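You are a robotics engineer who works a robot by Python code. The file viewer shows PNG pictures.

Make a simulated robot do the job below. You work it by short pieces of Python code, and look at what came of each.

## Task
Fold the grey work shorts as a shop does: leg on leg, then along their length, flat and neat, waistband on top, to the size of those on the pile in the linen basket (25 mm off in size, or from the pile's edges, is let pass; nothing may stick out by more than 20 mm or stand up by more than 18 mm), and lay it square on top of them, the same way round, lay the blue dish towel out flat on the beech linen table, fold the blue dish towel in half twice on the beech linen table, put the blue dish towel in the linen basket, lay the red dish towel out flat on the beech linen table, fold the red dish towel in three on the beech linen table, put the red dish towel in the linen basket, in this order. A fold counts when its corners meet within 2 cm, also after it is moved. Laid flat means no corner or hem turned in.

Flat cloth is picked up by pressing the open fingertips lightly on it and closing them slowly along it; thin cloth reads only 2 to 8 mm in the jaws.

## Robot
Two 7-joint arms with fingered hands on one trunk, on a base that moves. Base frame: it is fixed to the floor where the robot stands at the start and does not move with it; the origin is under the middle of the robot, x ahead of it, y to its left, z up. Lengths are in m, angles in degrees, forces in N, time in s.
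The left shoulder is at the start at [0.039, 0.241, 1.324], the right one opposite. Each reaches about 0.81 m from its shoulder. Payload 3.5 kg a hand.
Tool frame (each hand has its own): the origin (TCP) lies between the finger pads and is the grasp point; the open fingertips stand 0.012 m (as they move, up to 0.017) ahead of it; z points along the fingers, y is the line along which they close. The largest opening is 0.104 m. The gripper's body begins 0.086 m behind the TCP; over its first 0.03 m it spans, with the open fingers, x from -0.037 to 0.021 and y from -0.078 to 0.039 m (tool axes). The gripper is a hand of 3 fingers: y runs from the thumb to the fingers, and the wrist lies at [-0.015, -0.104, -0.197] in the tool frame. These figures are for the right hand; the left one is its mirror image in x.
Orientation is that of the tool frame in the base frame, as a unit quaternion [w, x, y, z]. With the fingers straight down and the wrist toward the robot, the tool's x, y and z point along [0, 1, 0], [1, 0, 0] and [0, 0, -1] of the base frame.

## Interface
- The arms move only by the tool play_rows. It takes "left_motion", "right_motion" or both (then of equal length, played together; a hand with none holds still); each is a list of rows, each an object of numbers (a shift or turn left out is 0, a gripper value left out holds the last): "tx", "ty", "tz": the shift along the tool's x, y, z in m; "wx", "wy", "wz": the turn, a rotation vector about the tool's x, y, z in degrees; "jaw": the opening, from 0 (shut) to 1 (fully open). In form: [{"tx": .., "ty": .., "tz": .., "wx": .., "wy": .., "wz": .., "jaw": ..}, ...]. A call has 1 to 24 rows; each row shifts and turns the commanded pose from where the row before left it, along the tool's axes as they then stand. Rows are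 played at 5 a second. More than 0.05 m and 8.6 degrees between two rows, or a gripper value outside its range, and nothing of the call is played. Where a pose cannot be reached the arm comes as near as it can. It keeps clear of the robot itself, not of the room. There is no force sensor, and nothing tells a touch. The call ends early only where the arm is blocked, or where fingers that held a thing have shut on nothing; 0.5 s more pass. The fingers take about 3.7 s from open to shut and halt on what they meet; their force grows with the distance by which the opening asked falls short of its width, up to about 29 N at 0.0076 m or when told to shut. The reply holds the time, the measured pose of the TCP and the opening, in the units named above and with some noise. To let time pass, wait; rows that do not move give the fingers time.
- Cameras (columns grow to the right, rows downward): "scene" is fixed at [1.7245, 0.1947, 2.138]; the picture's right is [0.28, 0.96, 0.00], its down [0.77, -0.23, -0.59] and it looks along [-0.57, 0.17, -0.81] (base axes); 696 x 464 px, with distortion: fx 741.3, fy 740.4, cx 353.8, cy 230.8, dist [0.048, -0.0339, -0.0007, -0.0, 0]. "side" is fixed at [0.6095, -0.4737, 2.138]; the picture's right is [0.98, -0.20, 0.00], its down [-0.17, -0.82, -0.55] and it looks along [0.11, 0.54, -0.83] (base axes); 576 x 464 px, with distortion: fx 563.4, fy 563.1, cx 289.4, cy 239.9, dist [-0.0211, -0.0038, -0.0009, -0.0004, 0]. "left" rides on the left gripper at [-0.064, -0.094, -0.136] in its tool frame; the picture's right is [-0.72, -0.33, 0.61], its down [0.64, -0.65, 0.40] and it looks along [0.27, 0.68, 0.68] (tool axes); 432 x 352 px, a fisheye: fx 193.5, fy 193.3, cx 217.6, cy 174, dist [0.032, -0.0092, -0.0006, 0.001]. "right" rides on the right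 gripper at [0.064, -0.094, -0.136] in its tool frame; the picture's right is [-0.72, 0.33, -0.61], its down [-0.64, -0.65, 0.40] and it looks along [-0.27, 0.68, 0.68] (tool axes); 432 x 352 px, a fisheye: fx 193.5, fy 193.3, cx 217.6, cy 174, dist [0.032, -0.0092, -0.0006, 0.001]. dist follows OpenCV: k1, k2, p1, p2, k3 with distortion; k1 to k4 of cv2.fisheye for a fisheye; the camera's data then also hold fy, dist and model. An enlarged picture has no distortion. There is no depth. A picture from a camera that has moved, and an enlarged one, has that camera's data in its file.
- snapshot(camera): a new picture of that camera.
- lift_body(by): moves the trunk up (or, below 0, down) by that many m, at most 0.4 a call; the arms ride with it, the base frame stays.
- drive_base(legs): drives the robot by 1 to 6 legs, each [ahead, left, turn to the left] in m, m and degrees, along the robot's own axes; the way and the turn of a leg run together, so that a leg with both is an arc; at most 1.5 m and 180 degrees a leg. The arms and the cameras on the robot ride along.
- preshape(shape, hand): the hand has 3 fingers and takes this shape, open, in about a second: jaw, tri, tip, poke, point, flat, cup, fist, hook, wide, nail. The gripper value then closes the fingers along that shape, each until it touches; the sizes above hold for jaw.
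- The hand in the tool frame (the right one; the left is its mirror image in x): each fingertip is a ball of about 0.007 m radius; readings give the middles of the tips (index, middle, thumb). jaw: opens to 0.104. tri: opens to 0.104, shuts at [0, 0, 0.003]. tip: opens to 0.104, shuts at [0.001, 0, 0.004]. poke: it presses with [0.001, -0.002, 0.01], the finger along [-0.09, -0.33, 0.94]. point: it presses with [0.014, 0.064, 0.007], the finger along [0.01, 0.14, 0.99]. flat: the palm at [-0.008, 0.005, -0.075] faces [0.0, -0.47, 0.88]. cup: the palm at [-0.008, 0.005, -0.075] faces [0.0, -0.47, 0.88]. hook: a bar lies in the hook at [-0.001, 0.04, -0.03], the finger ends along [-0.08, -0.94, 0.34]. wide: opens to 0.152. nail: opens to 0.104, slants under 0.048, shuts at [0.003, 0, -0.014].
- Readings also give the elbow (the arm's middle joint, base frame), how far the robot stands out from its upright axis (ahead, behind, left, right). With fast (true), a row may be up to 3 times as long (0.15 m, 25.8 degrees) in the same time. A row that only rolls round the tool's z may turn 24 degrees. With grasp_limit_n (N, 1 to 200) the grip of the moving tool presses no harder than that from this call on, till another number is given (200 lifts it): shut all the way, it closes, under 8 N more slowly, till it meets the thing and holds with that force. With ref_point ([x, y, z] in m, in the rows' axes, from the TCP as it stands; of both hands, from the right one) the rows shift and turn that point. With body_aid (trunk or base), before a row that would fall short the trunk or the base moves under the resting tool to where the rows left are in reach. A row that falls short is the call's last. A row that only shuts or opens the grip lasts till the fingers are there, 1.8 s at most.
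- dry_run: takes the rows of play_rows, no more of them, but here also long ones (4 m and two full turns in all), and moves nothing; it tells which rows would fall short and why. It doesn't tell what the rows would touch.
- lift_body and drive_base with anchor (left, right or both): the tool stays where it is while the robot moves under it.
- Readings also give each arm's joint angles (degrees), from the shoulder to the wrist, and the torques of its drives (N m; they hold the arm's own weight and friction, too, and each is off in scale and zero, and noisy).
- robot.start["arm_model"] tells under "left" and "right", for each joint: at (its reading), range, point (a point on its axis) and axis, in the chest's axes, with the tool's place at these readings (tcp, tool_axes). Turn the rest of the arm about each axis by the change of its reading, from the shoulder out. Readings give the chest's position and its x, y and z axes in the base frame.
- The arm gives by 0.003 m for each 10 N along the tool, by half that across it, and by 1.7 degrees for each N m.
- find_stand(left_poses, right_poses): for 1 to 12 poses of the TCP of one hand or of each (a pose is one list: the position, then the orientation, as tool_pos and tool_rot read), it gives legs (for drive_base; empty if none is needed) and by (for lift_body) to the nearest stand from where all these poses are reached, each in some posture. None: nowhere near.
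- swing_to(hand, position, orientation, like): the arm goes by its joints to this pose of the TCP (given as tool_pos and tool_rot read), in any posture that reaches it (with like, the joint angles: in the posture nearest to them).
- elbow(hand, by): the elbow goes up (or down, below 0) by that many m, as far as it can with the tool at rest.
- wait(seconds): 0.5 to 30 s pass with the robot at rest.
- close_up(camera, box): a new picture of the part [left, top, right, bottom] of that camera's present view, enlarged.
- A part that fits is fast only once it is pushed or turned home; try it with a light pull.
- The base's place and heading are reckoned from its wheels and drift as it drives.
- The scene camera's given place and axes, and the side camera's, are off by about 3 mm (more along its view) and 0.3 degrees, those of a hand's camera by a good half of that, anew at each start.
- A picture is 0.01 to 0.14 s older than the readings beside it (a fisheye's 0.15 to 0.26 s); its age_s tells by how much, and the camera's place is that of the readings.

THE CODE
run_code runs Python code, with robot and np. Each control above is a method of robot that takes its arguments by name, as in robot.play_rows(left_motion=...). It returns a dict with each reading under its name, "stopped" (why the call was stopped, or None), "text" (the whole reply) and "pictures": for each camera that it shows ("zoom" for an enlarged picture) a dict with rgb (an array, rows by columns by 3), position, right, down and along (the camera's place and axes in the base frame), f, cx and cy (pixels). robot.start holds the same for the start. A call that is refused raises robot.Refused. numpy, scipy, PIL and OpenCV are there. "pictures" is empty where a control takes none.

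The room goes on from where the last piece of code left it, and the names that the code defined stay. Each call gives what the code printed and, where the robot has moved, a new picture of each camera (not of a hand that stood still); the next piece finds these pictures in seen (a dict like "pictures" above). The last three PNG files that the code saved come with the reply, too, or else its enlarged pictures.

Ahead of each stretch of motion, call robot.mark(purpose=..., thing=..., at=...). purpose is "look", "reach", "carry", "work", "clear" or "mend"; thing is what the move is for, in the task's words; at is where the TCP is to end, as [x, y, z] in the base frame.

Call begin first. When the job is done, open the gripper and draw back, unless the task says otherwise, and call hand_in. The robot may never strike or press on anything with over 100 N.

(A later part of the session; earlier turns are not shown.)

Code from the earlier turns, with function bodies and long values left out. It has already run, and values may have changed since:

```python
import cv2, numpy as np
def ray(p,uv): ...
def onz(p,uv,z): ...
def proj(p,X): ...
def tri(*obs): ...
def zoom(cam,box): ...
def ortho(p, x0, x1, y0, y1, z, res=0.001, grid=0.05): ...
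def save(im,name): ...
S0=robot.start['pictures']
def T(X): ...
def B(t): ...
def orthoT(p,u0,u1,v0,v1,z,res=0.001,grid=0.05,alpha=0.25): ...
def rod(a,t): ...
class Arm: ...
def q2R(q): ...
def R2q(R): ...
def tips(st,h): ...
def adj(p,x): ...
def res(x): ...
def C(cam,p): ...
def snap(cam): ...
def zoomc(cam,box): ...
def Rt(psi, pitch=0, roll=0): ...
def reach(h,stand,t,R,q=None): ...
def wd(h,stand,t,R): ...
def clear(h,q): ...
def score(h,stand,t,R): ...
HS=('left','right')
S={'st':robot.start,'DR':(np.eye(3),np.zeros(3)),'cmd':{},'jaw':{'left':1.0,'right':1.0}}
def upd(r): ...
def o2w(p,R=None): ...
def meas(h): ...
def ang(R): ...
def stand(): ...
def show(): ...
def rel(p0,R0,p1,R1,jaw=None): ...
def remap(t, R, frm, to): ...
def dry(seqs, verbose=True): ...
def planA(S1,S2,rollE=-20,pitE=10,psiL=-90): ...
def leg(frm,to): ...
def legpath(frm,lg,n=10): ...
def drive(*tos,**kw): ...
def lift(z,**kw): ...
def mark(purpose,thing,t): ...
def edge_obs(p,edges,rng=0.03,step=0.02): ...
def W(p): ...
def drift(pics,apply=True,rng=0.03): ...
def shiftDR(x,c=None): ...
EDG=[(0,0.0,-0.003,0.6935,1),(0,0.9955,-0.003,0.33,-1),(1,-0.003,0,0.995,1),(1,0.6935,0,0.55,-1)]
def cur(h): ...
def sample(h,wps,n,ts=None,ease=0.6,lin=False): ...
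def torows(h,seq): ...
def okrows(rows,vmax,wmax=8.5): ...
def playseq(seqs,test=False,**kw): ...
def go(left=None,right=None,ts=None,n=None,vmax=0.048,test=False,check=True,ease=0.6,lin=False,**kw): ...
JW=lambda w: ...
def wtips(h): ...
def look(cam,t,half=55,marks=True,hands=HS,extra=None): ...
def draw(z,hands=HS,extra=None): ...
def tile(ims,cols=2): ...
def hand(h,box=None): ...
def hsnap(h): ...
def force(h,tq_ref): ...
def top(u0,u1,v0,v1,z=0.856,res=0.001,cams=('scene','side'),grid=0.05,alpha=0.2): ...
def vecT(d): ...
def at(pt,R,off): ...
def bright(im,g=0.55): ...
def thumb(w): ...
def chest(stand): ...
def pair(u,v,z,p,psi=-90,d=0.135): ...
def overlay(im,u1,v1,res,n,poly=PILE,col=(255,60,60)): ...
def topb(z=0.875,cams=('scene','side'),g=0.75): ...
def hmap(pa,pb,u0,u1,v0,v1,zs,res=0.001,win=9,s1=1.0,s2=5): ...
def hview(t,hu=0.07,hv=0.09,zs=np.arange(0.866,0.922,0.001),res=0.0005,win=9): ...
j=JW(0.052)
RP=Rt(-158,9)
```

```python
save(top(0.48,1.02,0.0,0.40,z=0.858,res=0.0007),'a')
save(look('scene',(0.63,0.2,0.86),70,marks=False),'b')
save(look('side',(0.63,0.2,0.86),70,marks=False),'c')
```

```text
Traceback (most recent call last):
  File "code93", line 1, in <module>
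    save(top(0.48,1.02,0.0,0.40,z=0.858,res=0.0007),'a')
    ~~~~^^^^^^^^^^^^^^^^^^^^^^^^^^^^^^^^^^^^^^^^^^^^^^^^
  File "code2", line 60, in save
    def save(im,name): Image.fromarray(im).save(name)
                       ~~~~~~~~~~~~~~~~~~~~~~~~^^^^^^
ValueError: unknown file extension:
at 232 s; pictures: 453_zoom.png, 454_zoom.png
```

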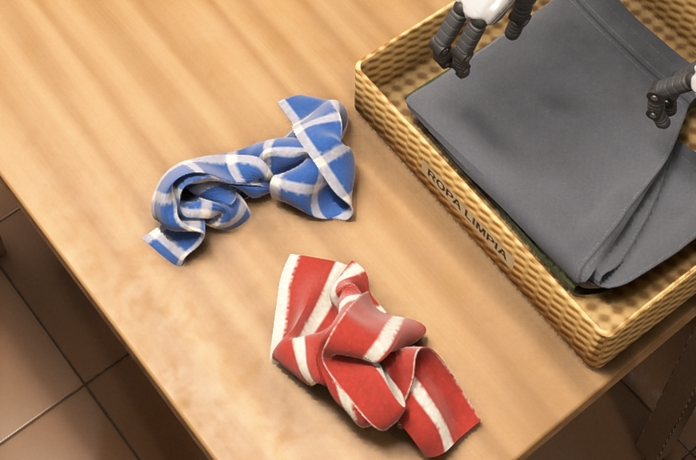

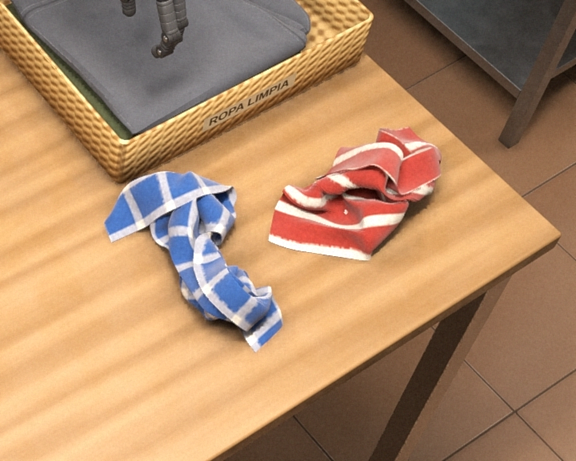

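```python
save(top(0.48,1.02,0.0,0.40,z=0.858,res=0.0007),'a.png')
def big(im,k=2): return cv2.resize(im,None,fx=k,fy=k,interpolation=cv2.INTER_CUBIC)
save(big(look('scene',(0.63,0.2,0.87),58,marks=False)),'b.png')
save(big(look('side',(0.63,0.2,0.87),48,marks=False)),'c.png')
```

```text
at 232 s; pictures: a.png, b.png, c.png
```

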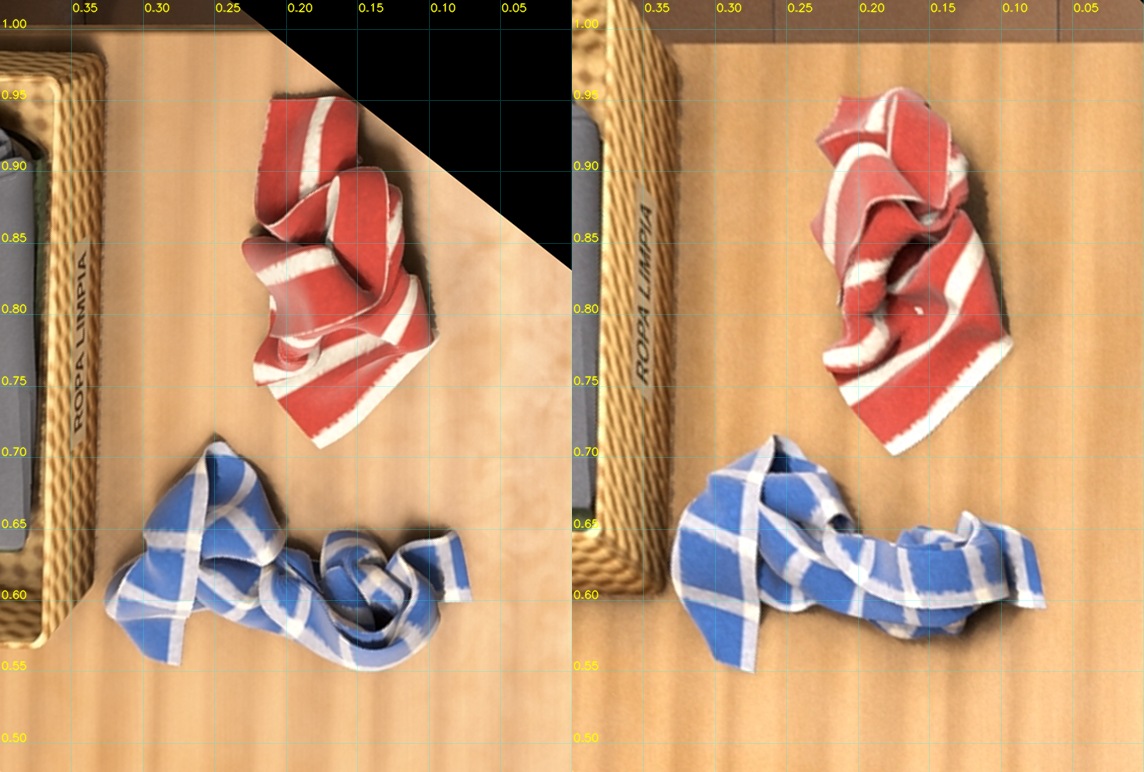

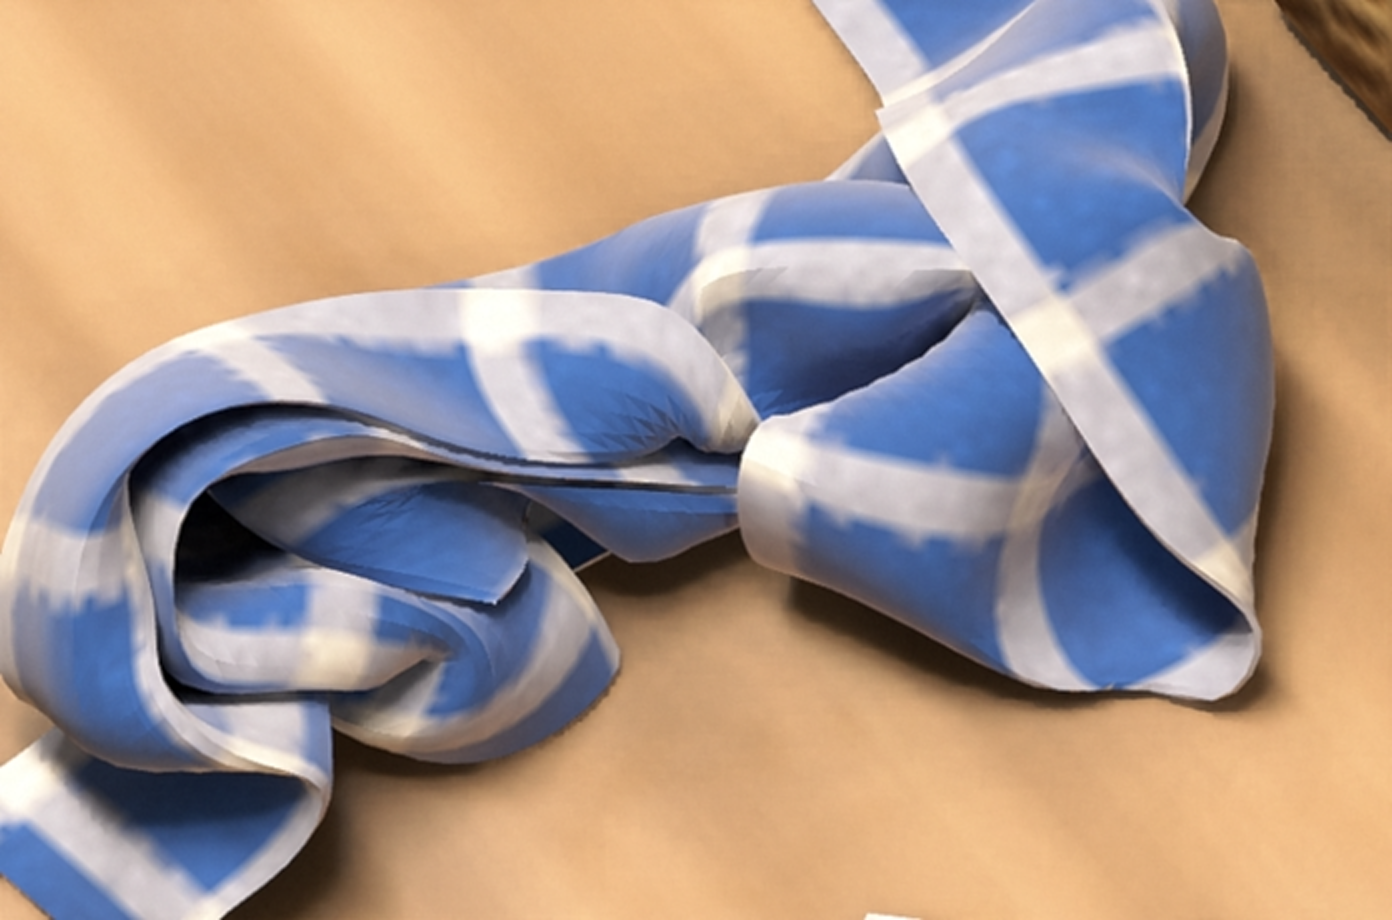

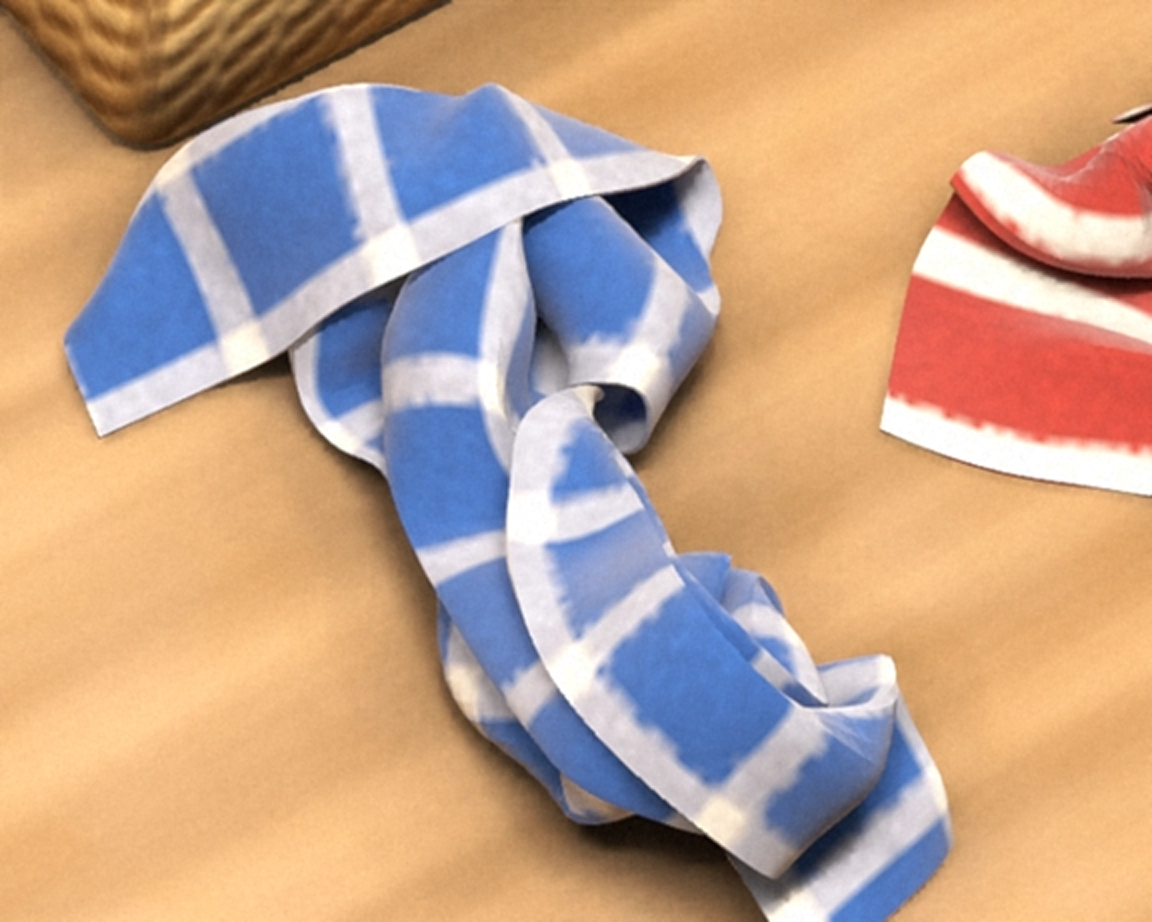

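```python
a=look('scene',(0.61,0.12,0.87),45,marks=False); b=look('side',(0.61,0.12,0.87),38,marks=False)
save(big(a),'a.png'); save(big(b),'b.png')
pr=W(hsnap('right')); pl=W(hsnap('left'))
save(big(np.hstack([pl['rgb'],pr['rgb']])),'c.png')
```

```text
at 232 s; pictures: a.png, b.png, c.png
```

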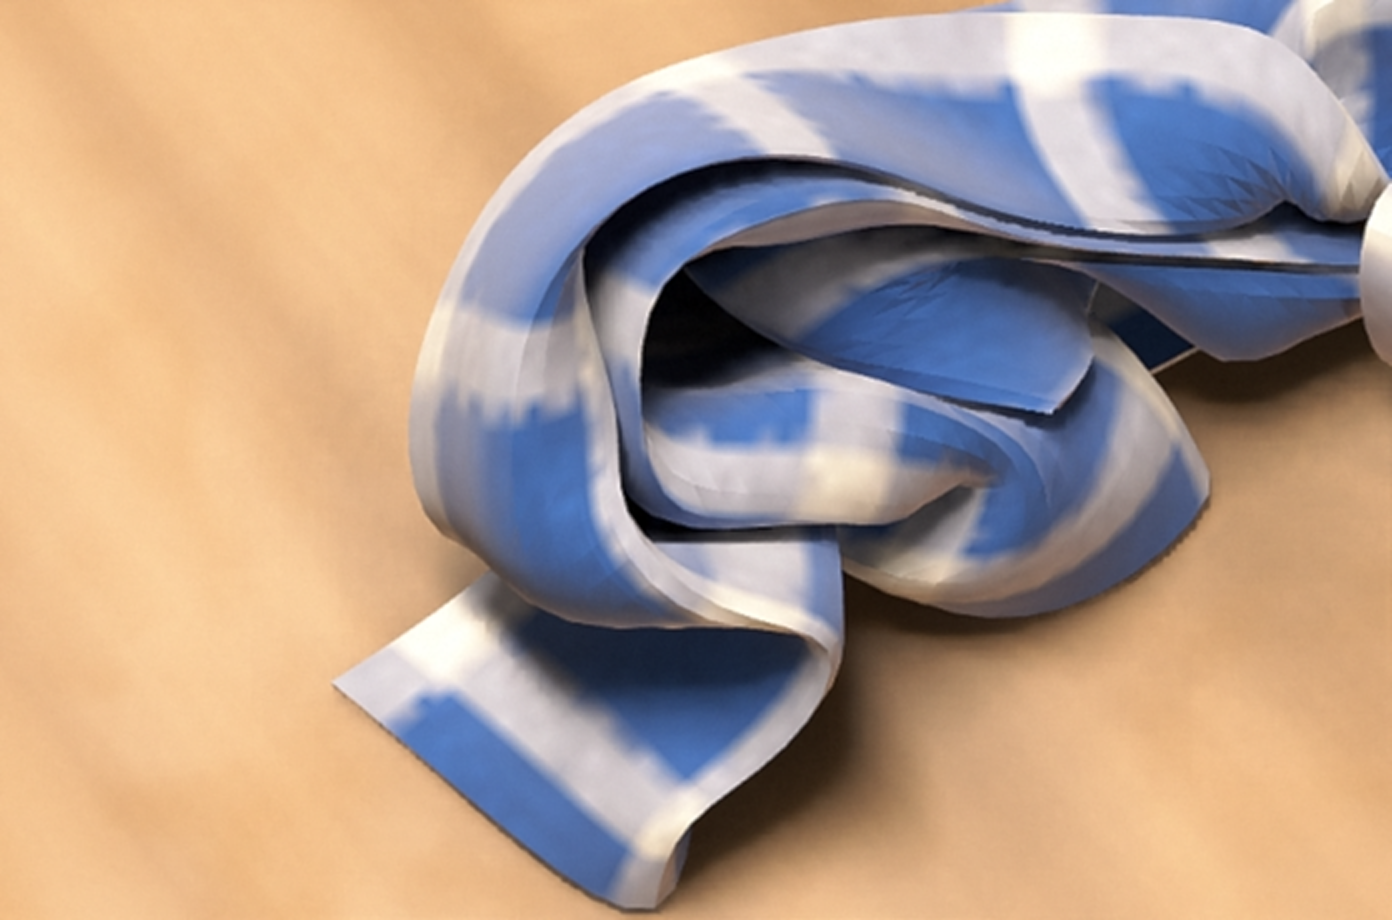

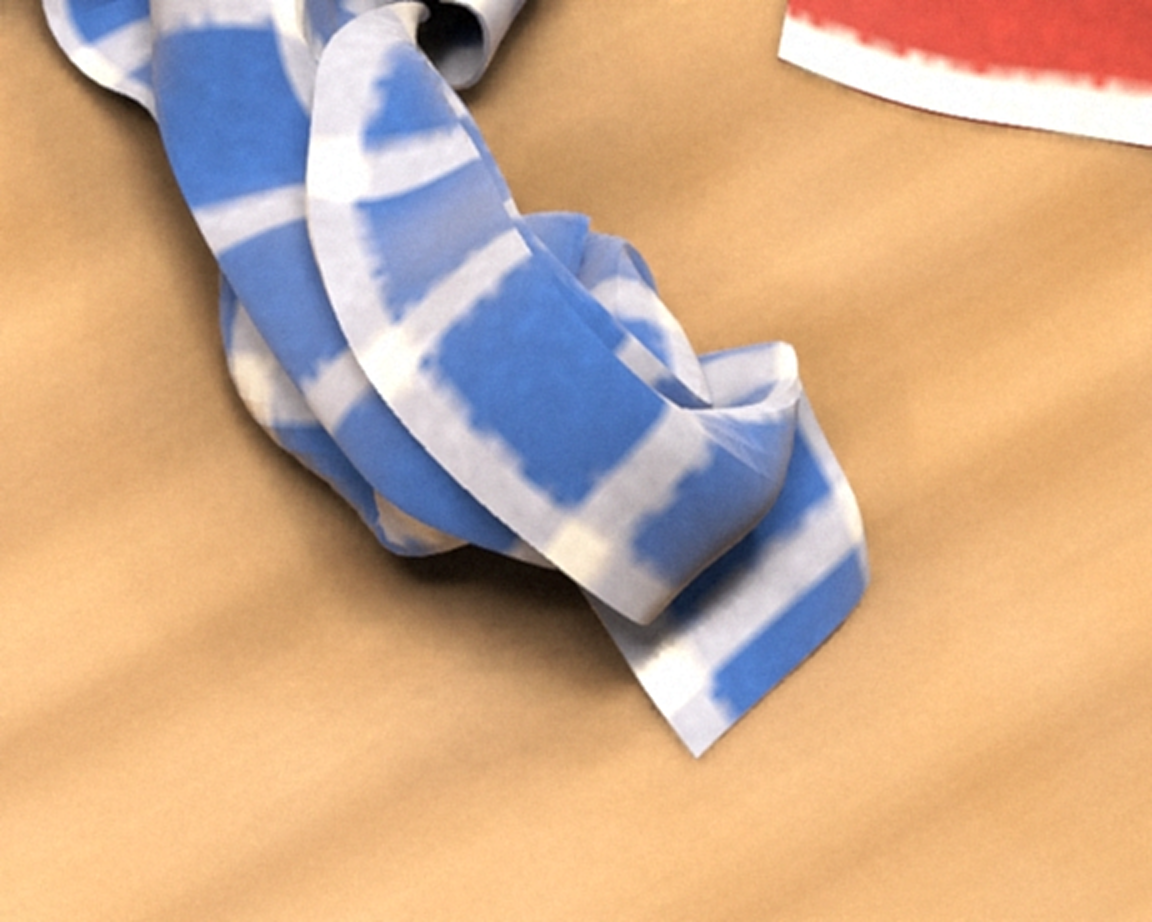

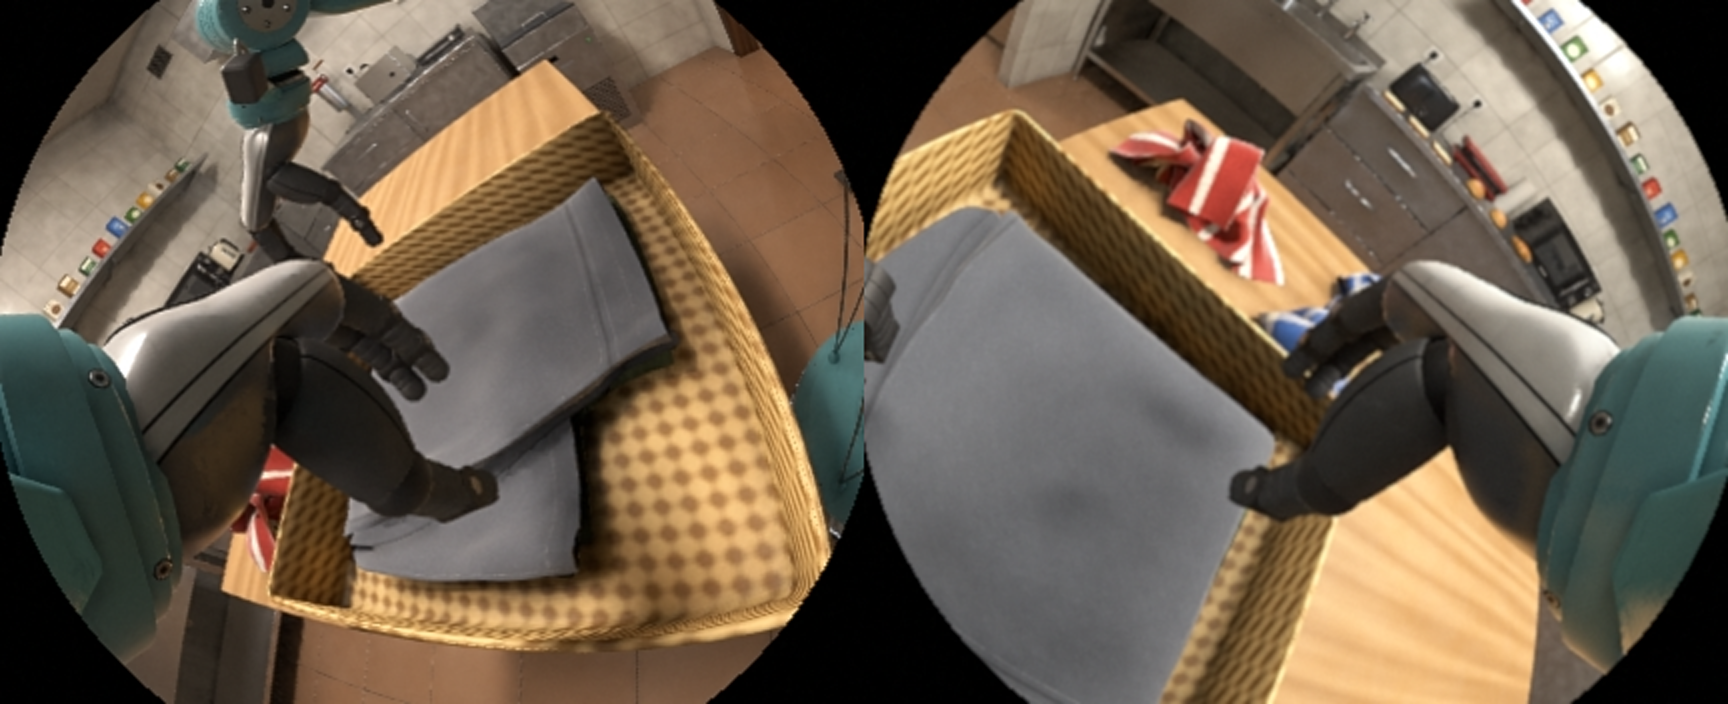

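```python
pa,pb=S['zscene'],S['zside']
def tr2(a,b,k=2): 
    return tri((pa,(a[0]/k,a[1]/k)),(pb,(b[0]/k,b[1]/k)))
for n,a,b in [('B',(333,683),(697,757)),('cross B',(440,645),(672,680)),('blue hem end',(640,910),(866,590)),('cross2',(670,830),(845,515)),('overhang',(440,535),(650,622)),('cross overhang',(425,380),(578,545)),('top fold',(835,650),(795,350)),('cross3',(715,72),(390,360)),('cross4',(1055,40),(335,168))]:
    print(n,tr2(a,b))
a=look('scene',(0.59,0.28,0.87),45,marks=False); b=look('side',(0.59,0.28,0.87),38,marks=False)
save(big(a),'a.png'); save(big(b),'b.png')
```

```text
B (array([1.0306, 0.2021, 0.8525]), [0.0005, 0.0005])
cross B (array([1.0303, 0.2163, 0.8549]), [0.0002, 0.0002])
blue hem end (array([1.071 , 0.2315, 0.849 ]), [0.0014, 0.0014])
cross2 (array([1.0677, 0.2382, 0.863 ]), [0.0001, 0.0001])
overhang (array([1.0245, 0.2193, 0.8719]), [0.0003, 0.0003])
cross overhang (array([1.0117, 0.2237, 0.8909]), [0.0021, 0.0021])
top fold (array([1.0614, 0.2615, 0.8847]), [0.0012, 0.0012])
cross3 (array([0.9865, 0.2648, 0.8999]), [0.0015, 0.0015])
cross4 (array([0.9903, 0.3081, 0.8944]), [0.0007, 0.0007])
at 232 s; pictures: a.png, b.png
```

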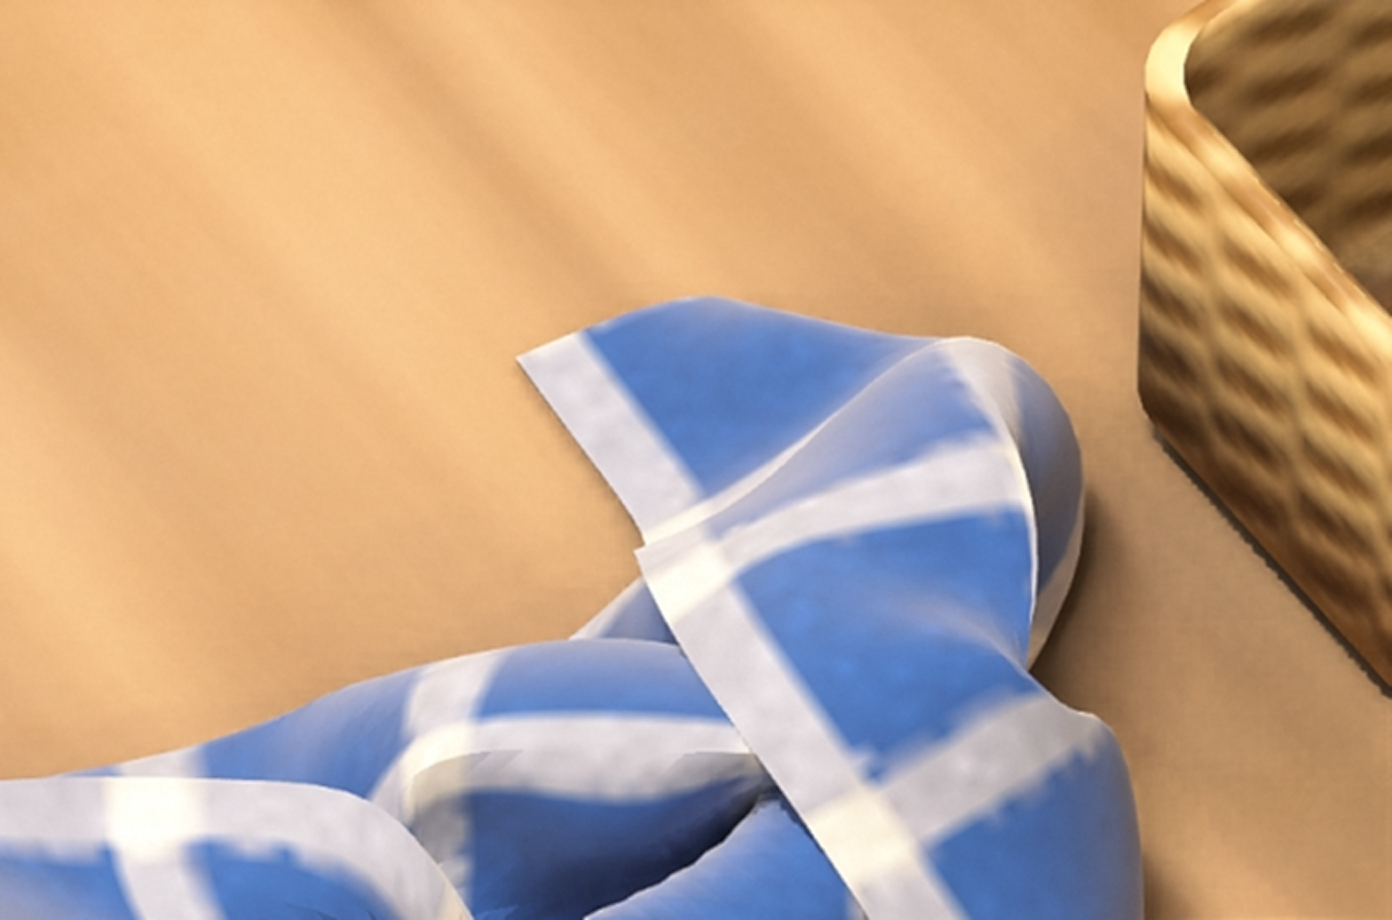

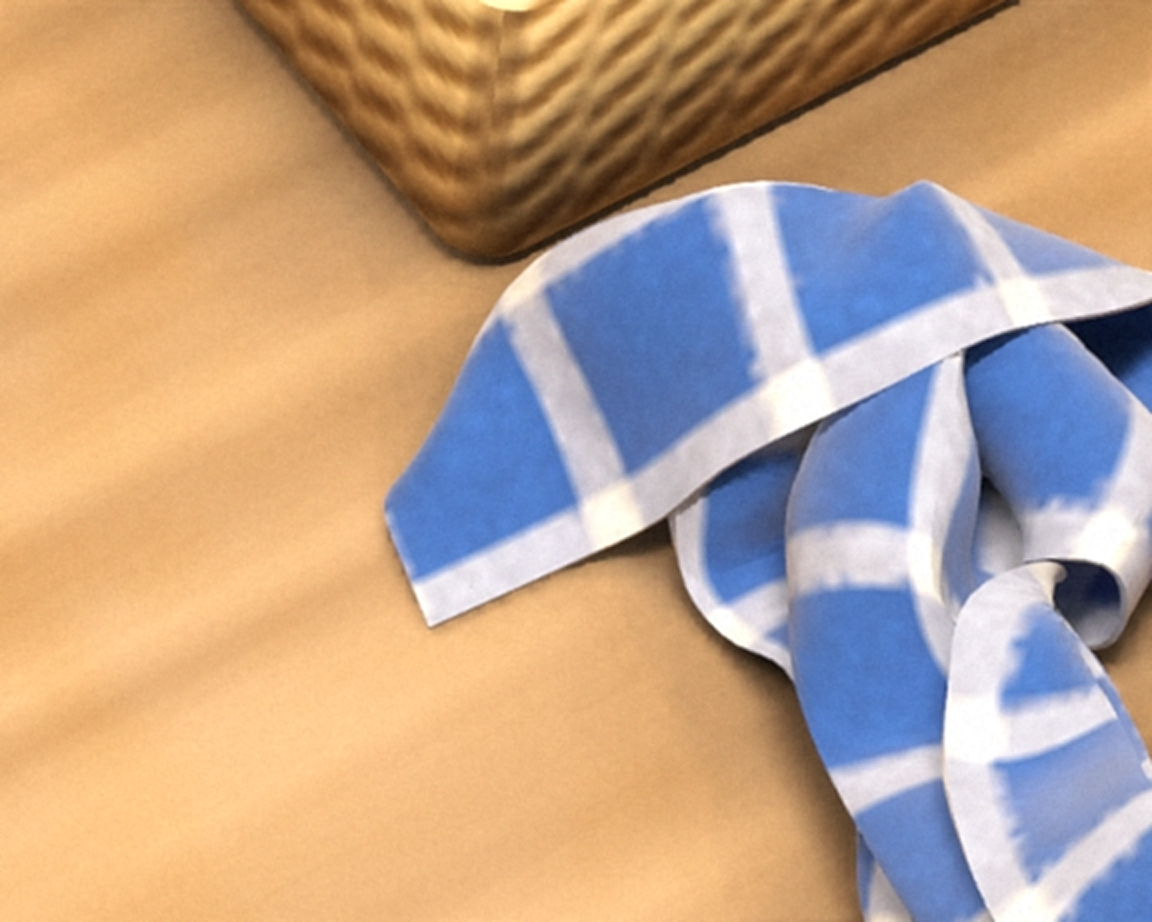

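```python
for p in [(1.0306, 0.2021, 0.8525),(1.0303, 0.2163, 0.8549),(1.071 , 0.2315, 0.849 ),(1.0677, 0.2382, 0.863 ),(1.0245, 0.2193, 0.8719),(1.0117, 0.2237, 0.8909),(1.0614, 0.2615, 0.8847),(0.9865, 0.2648, 0.8999),(0.9903, 0.3081, 0.8944)]: print(T(np.array(p)))
pa,pb=S['zscene'],S['zside']
def tr2(a,b,k=2): 
    p,e=tri((pa,(a[0]/k,a[1]/k)),(pb,(b[0]/k,b[1]/k))); return T(p),e
for n,a,b in [('A',(518,357),(431,627)),('A2',(582,331),(412,583)),('A3',(700,297),(386,510)),('s1',(675,525),(610,520)),('s2',(682,582),(797,398)),('s3',(865,820),(1022,296)),('s2b',(1000,465),(740,190))]:
    print(n,tr2(a,b))
save(hview((0.62,0.11,0.87),0.06,0.06,zs=np.arange(0.85,0.92,0.001)),'a.png')
save(hview((0.60,0.28,0.87),0.07,0.06,zs=np.arange(0.85,0.92,0.001)),'b.png')
```

```text
[0.5973 0.0702 0.8525]
[0.6023 0.0835 0.8549]
[0.6457 0.0824 0.849 ]
[0.6452 0.0898 0.863 ]
[0.598  0.0884 0.8719]
[0.5878 0.0973 0.8909]
[0.648  0.1138 0.8847]
[0.5797 0.1448 0.8999]
[0.5994 0.1836 0.8944]
A (array([0.5521, 0.2756, 0.8526]), [0.0007, 0.0007])
A2 (array([0.5545, 0.2848, 0.8536]), [0.0005, 0.0005])
A3 (array([0.5601, 0.3006, 0.8538]), [0.0004, 0.0004])
s1 (array([0.5902, 0.2731, 0.8603]), [0.0008, 0.0008])
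s2 (array([0.616 , 0.2558, 0.8973]), [0.0, 0.0])
s3 (array([0.6611, 0.2496, 0.9029]), [0.0009, 0.0009])
s2b (array([0.6316, 0.2951, 0.9055]), [0.0004, 0.0004])
at 232 s; pictures: a.png, b.png
```

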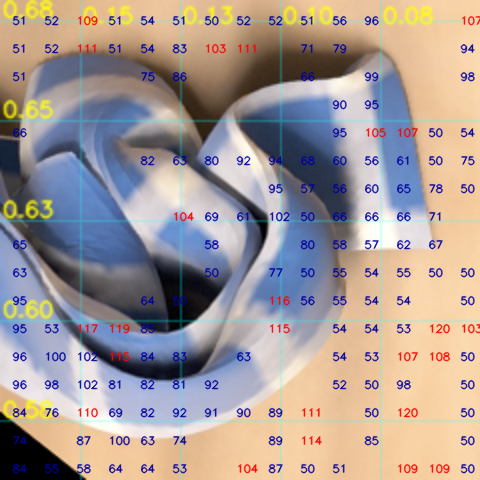

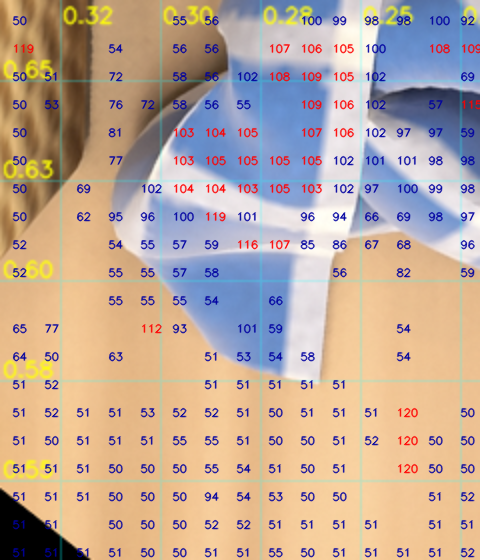

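```python
show()
for F in [(0.30,-0.29,55,1.2655),(0.33,-0.29,65,1.2655),(0.35,-0.29,75,1.2655)]:
    print(F)
    for h,t,R in [('left',(0.572,0.287,0.862),Rt(25,1.3)),('right',(0.617,0.083,0.862),Rt(10,1.3))]:
        q,e=reach(h,F,t,R); print(h,np.round(q),round(e,4),round(wd(h,F,t,R),3))
for h in HS: print(h,[j['range'] for j in robot.start['arm_model'][h]['joints']] if 'joints' in robot.start['arm_model'][h] else robot.start['arm_model'][h].keys())
```

```text
t 231.8 stand [  0.7954   1.0331 -91.374    1.2655]
  left [0.89   0.5397 0.9637] [-158.     8.8    0.2] w 0.0523 elbow [1.1823 0.7922 1.074 ] q [42.9, 34.6, -39.3, 100.6, 70.7, -66.6, -27.1]
  right [0.7    0.4297 0.9882] [-90.7   1.4  -0.1] w 0.0562 elbow [0.4942 0.7299 1.111 ] q [60.8, 13.8, -53.2, 82.8, 22.6, -83.0, 47.6]
(0.3, -0.29, 55, 1.2655)
left [ 1.  0. -1.  1.  1. -1. -0.] 0.0002 0.535
right [ 0. -0. -0.  1. -1. -2.  1.] 0.0 0.481
(0.33, -0.29, 65, 1.2655)
left [ 1. -0. -1.  1.  1. -1. -0.] 0.0002 0.556
right [ 0. -0. -0.  2. -1. -2.  1.] 0.0003 0.447
(0.35, -0.29, 75, 1.2655)
left [ 1. -0. -1.  0.  1. -1. -1.] 0.0006 0.584
right [ 0. -0. -0.  2. -1. -2.  1.] 0.0002 0.415
left dict_keys(['at', 'range', 'point', 'axis', 'slides', 'tcp', 'tool_axes'])
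right dict_keys(['at', 'range', 'point', 'axis', 'slides', 'tcp', 'tool_axes'])
at 232 s; pictures: none, as the robot has not moved
```

```python
for h in HS: print(h,robot.start['arm_model'][h]['range'])
def qs(h,st,t,R):
    q,e=reach(h,st,t,R); return np.round(np.degrees(q)).astype(int).tolist(),round(float(e),4),round(float(wd(h,st,t,R)),3)
for F in [(0.30,-0.29,55,1.2655),(0.27,-0.29,50,1.2655)]:
    print(F)
    for h,t,R in [('left',(0.572,0.287,0.862),Rt(25,1.3)),('right',(0.617,0.083,0.862),Rt(15,1.3)),
      ('left',(0.55,0.27,0.98),Rt(25,1.3)),('right',(0.60,0.07,0.98),Rt(15,1.3)),
      ('left',(0.25,0.36,1.2),Rt(45,35)),('right',(0.56,0.16,1.2),Rt(85,35))]:
        print(h,t,qs(h,F,t,R))
F=(0.30,-0.29,55,1.2655)
r=dry({'left':[(F,(0.55,0.27,0.98),Rt(25,1.3)),(F,(0.572,0.287,0.862),Rt(25,1.3)),(F,(0.5,0.3,1.05),Rt(35,15)),(F,(0.25,0.36,1.2),Rt(45,35))],
       'right':[(F,(0.60,0.07,0.98),Rt(15,1.3)),(F,(0.617,0.083,0.862),Rt(15,1.3)),(F,(0.58,0.08,1.05),Rt(45,15)),(F,(0.56,0.16,1.2),Rt(85,35))]})
save(seen['scene']['rgb'] if 'scene' in seen else S0['scene']['rgb'],'a.png')
```

```text
left [[-66.0, 170.0], [-23.0, 147.0], [-147.0, 147.0], [2.0, 144.0], [-164.0, 164.0], [-115.0, 115.0], [-172.0, 172.0]]
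right [[-66.0, 170.0], [-23.0, 147.0], [-147.0, 147.0], [2.0, 144.0], [-164.0, 164.0], [-115.0, 115.0], [-172.0, 172.0]]
(0.3, -0.29, 55, 1.2655)
left (0.572, 0.287, 0.862) ([49, 9, -33, 59, 34, -56, -9], 0.0002, 0.535)
right (0.617, 0.083, 0.862) ([22, -20, -27, 83, -45, -91, 63], 0.0001, 0.472)
left (0.55, 0.27, 0.98) ([51, 14, -29, 83, 34, -78, 0], 0.0, 0.474)
right (0.6, 0.07, 0.98) ([84, 9, -94, 99, 48, -110, 126], 0.0, 0.422)
left (0.25, 0.36, 1.2) ([8, 64, 25, 120, 66, -55, 10], 0.0002, 0.342)
right (0.56, 0.16, 1.2) ([50, -4, -34, 118, 8, -85, 18], 0.0, 0.349)
(0.27, -0.29, 50, 1.2655)
left (0.572, 0.287, 0.862) ([48, 10, -31, 59, 32, -56, -6], 0.0001, 0.534)
right (0.617, 0.083, 0.862) ([27, -20, -28, 77, -41, -88, 63], 0.0002, 0.491)
left (0.55, 0.27, 0.98) ([50, 15, -27, 83, 32, -78, 2], 0.0002, 0.473)
right (0.6, 0.07, 0.98) ([33, -20, -34, 93, -39, -110, 55], 0.0, 0.44)
left (0.25, 0.36, 1.2) ([3, 61, 33, 123, 62, -59, 13], 0.0, 0.328)
right (0.56, 0.16, 1.2) ([52, -5, -33, 112, 14, -80, 16], 0.0002, 0.373)
every row is in reach
left fingertips at the last pose, as now bent (base frame): [[1.453, 0.82, 1.216], [1.469, 0.823, 1.216], [1.448, 0.875, 1.178]]
right fingertips at the last pose, as now bent (base frame): [[1.14, 0.693, 1.217], [1.129, 0.68, 1.217], [1.093, 0.726, 1.177]]
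at 232 s; pictures: scene, side, a.png
```

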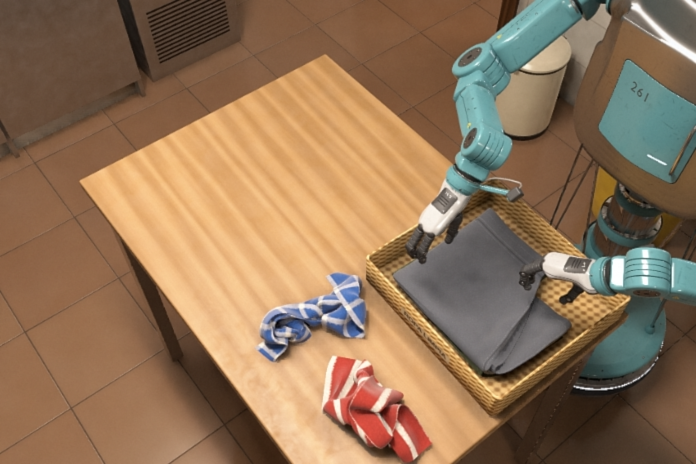

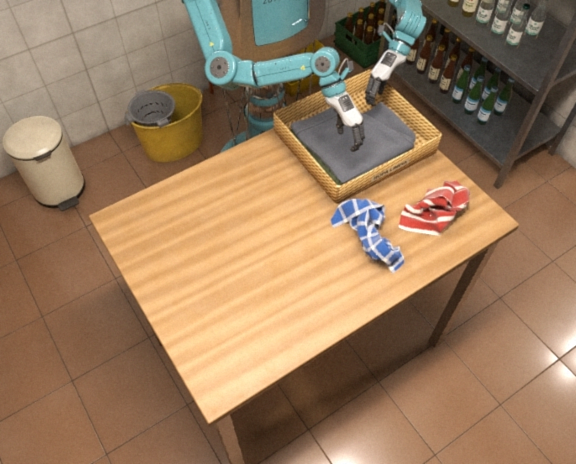

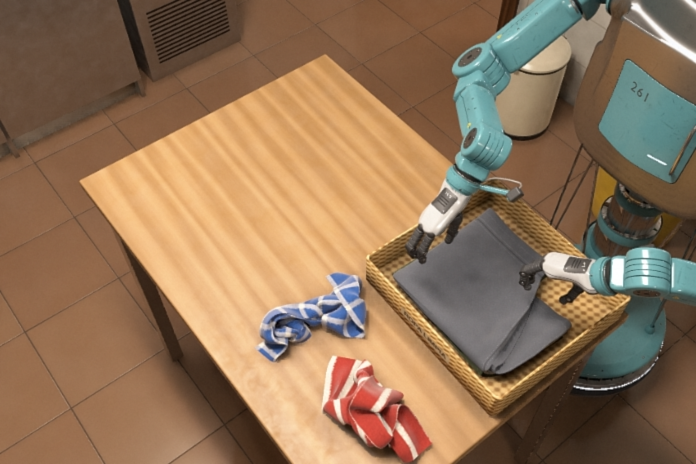

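```python
GA=((0.576,0.283,0.8615),Rt(8,1.3)); GB=((0.6195,0.0835,0.8615),Rt(18,1.3))
for F in [(0.22,-0.285,40,1.2655),(0.20,-0.285,35,1.2655),(0.25,-0.285,40,1.2655),(0.25,-0.285,40,1.30)]:
    print(F)
    for h,t,R in [('left',)+GA,('right',)+GB,('left',(0.55,0.28,0.98),Rt(8,8)),('right',(0.60,0.07,0.98),Rt(18,8))]:
        print(h,t,qs(h,F,t,R))
def clear(path):
    out=[]
    cur=stand()
    for to in path:
        P=legpath(cur,leg(cur,to),20); d=np.hypot(np.maximum(0,np.maximum(-P[:,0],P[:,0]-0.9955)),np.maximum(0,np.maximum(-0.003-P[:,1],P[:,1]-0.6935)))
        out.append((np.round(leg(cur,to),2).tolist(),round(d.min(),3),np.round(P[:,1].max(),2),np.round(P[:,0].min(),2))); cur=to
    return out
path=[(0.0,1.05,-80),(-0.35,0.70,-35),(-0.36,0.0,5),(-0.08,-0.36,30),(0.22,-0.33,40)]
for c in clear(path): print(c)
```

```text
(0.22, -0.285, 40, 1.2655)
left (0.576, 0.283, 0.8615) ([52, 20, -35, 54, 51, -54, -23], 0.0001, 0.543)
right (0.6195, 0.0835, 0.8615) ([37, -20, -34, 63, -31, -80, 61], 0.0, 0.525)
left (0.55, 0.28, 0.98) ([48, 30, -28, 82, 52, -66, -11], 0.0, 0.475)
right (0.6, 0.07, 0.98) ([37, -20, -40, 85, -34, -99, 54], 0.0, 0.466)
(0.2, -0.285, 35, 1.2655)
left (0.576, 0.283, 0.8615) ([49, 24, -32, 57, 50, -54, -20], 0.0, 0.537)
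right (0.6195, 0.0835, 0.8615) ([46, -20, -44, 52, -20, -77, 66], 0.0002, 0.547)
left (0.55, 0.28, 0.98) ([46, 34, -25, 84, 52, -65, -9], 0.0, 0.469)
right (0.6, 0.07, 0.98) ([43, -20, -44, 78, -27, -96, 57], 0.0, 0.488)
(0.25, -0.285, 40, 1.2655)
left (0.576, 0.283, 0.8615) ([47, 25, -34, 64, 52, -55, -20], 0.0, 0.523)
right (0.6195, 0.0835, 0.8615) ([35, -20, -39, 65, -30, -84, 65], 0.0, 0.52)
left (0.55, 0.28, 0.98) ([44, 35, -26, 89, 54, -66, -10], 0.0, 0.456)
right (0.6, 0.07, 0.98) ([37, -20, -45, 86, -33, -103, 58], 0.0, 0.463)
(0.25, -0.285, 40, 1.3)
left (0.576, 0.283, 0.8615) ([47, 22, -36, 53, 55, -49, -26], 0.0001, 0.546)
right (0.6195, 0.0835, 0.8615) ([36, -20, -40, 56, -29, -77, 69], 0.0001, 0.54)
left (0.55, 0.28, 0.98) ([42, 34, -29, 83, 54, -60, -14], 0.0, 0.473)
right (0.6, 0.07, 0.98) ([33, -20, -44, 81, -35, -96, 60], 0.0, 0.478)
([-0.08, -0.79, 11.37], np.float64(0.34), np.float64(1.06), np.float64(0.0))
([0.11, -0.5, 45.0], np.float64(0.301), np.float64(1.05), np.float64(-0.35))
([0.18, -0.69, 40.0], np.float64(0.35), np.float64(0.7), np.float64(-0.42))
([0.16, -0.43, 25.0], np.float64(0.307), np.float64(0.0), np.float64(-0.36))
([0.26, -0.15, 10.0], np.float64(0.327), np.float64(-0.33), np.float64(-0.08))
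at 232 s; pictures: none, as the robot has not moved
```

```python
F=(0.27,-0.285,45,1.2655)
HL=((0.535,0.27,1.0),Rt(10,10)); HR=((0.585,0.06,1.0),Rt(22,10))
now=stand()
L=remap(*HL,F,now); R_=remap(*HR,F,now); print(L[0],ang(L[1]),R_[0],ang(R_[1]))
r=dry({'left':[(F,)+HL,(F,)+GA],'right':[(F,)+HR,(F,)+GB]})
mark('reach','blue dish towel',GA[0])
S['cmd']={}
go(left=[L+(JW(0.03),)],right=[R_+(JW(0.03),)])
show()
drive((0.0,1.05,-80),(-0.33,0.72,-35),(-0.33,0.10,0))
show()
```

```text
[0.9865 0.4485 1.    ] [-126.374   10.      -0.   ] [0.8054 0.566  1.    ] [-114.374   10.       0.   ]
every row is in reach
left fingertips at the last pose, as now bent (base frame): [[1.263, 0.633, 0.859], [1.279, 0.628, 0.859], [1.287, 0.695, 0.858]]
right fingertips at the last pose, as now bent (base frame): [[1.081, 0.671, 0.859], [1.064, 0.673, 0.859], [1.084, 0.741, 0.857]]
dry: 5 rows ok
t 233.4 stand [  0.7954   1.0331 -91.374    1.2655]
  left [0.9865 0.4489 1.0002] [-126.4   10.1   -0.3] w 0.0316 elbow [1.2005 0.7894 1.093 ] q [45.8, 38.1, -32.1, 94.7, 56.9, -64.0, -5.0]
  right [0.8053 0.5657 0.9995] [-114.7   10.3    0.1] w 0.032 elbow [0.5689 0.7014 1.159 ] q [74.2, 0.5, -87.1, 98.1, 24.8, -114.8, 106.8]
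t 243.4 stand [-0.3733  0.1058 -2.974   1.2655]
  left [0.2134 0.2851 1.    ] [-38.   10.1  -0.3] w 0.0316 elbow [-0.12    0.5093  1.093 ] q [45.8, 38.0, -32.2, 94.8, 56.8, -63.9, -5.1]
  right [0.0922 0.1077 0.9997] [-26.1   9.9   0.1] w 0.0281 elbow [-0.0512 -0.1244  1.159 ] q [74.2, 0.6, -86.8, 98.0, 25.1, -114.7, 106.5]
at 243 s; pictures: scene, right, left, side
```

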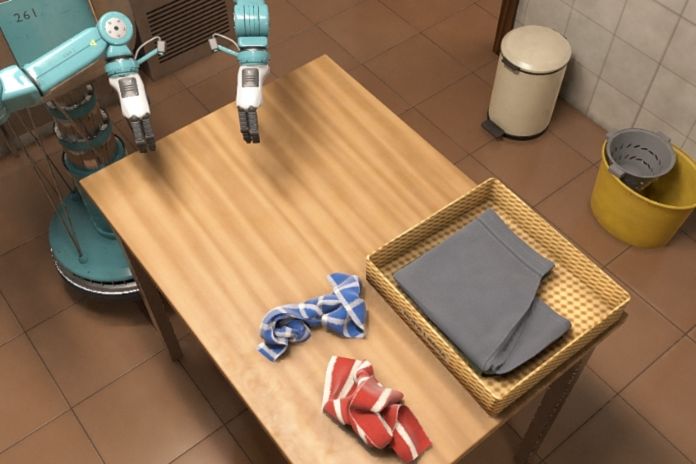

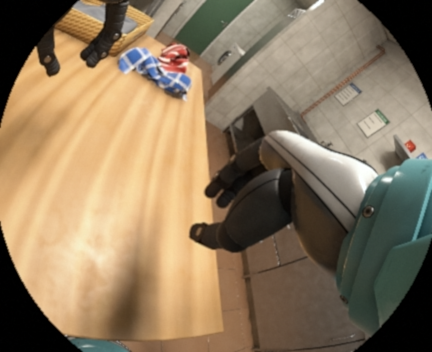

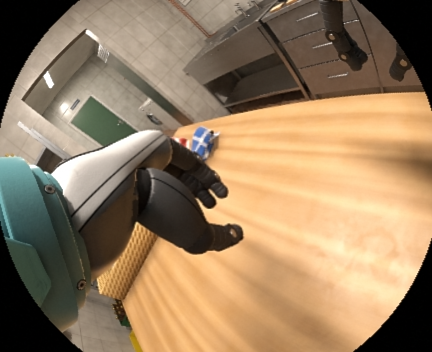

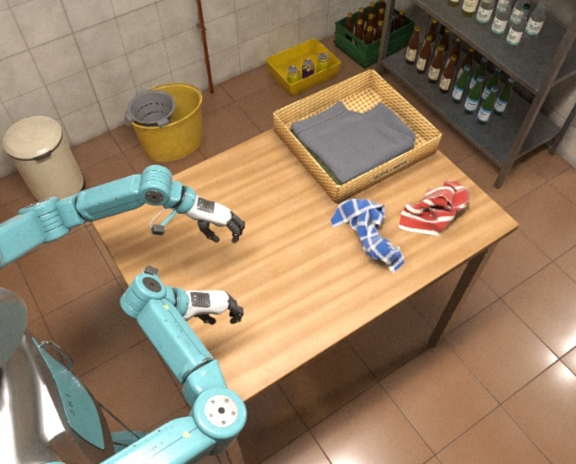

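```python
x=drift([hsnap('left'),hsnap('right')],rng=0.07); x=drift([hsnap('left'),hsnap('right')]); show()
save(np.hstack([look('scene',(0.15,0.2,1.0),90),cv2.resize(look('side',(0.15,0.2,1.0),70),(576,464))]),'a.png')
for c in clear([(-0.10,-0.30,25),(0.27,-0.30,45)]): print(c)
```

```text
drift [0.0415 0.0061] 2.426226646262277 n 96 inl [(0.0, 0), (0.9955, 5), (-0.003, 81), (0.6935, 1)]
drift [ 0.     -0.0001] 0.020106353434115036 n 97 inl [(0.0, 0), (0.9955, 0), (-0.003, 90), (0.6935, 4)]
t 243.4 stand [-0.3317  0.1119 -0.5276  1.2655]
  left [0.2468 0.316  1.    ] [-35.6  10.1  -0.3] w 0.0316 elbow [-0.0959  0.5258  1.093 ] q [45.8, 38.0, -32.2, 94.8, 56.8, -63.9, -5.1]
  right [0.1332 0.1337 0.9997] [-23.7   9.9   0.1] w 0.0281 elbow [-0.0001 -0.1044  1.159 ] q [74.2, 0.6, -86.8, 98.0, 25.1, -114.7, 106.5]
Traceback (most recent call last):
  File "code102", line 2, in <module>
    save(np.hstack([look('scene',(0.15,0.2,1.0),90),cv2.resize(look('side',(0.15,0.2,1.0),70),(576,464))]),'a.png')
         ~~~~~~~~~^^^^^^^^^^^^^^^^^^^^^^^^^^^^^^^^^^^^^^^^^^^^^^^^^^^^^^^^^^^^^^^^^^^^^^^^^^^^^^^^^^^^^^^^
ValueError: all the input array dimensions except for the concatenation axis must match exactly, but along dimension 0, the array at index 0 has size 460 and the array at index 1 has size 464
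at 243 s; pictures: 480_zoom.png, 481_zoom.png
```

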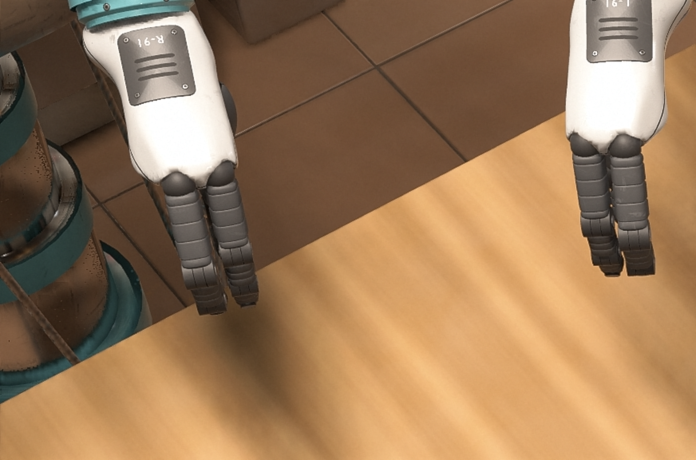

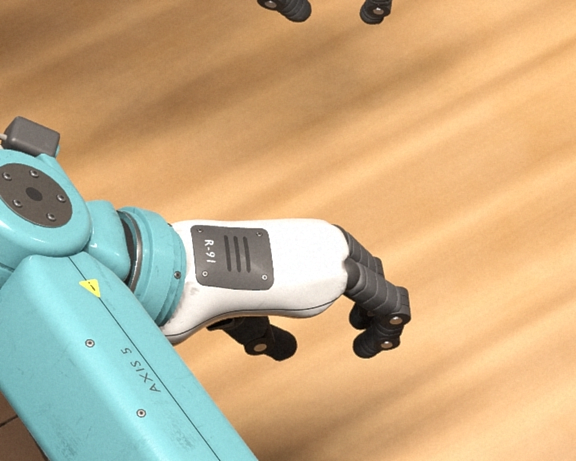

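```python
print(EDG)
save(look('scene',(0.15,0.2,1.0),90),'a.png'); save(look('side',(0.15,0.2,1.0),70),'b.png')
```

```text
[(0, 0.0, -0.003, 0.6935, 1), (0, 0.9955, -0.003, 0.33, -1), (1, -0.003, 0, 0.995, 1), (1, 0.6935, 0, 0.55, -1)]
at 243 s; pictures: a.png, b.png
```

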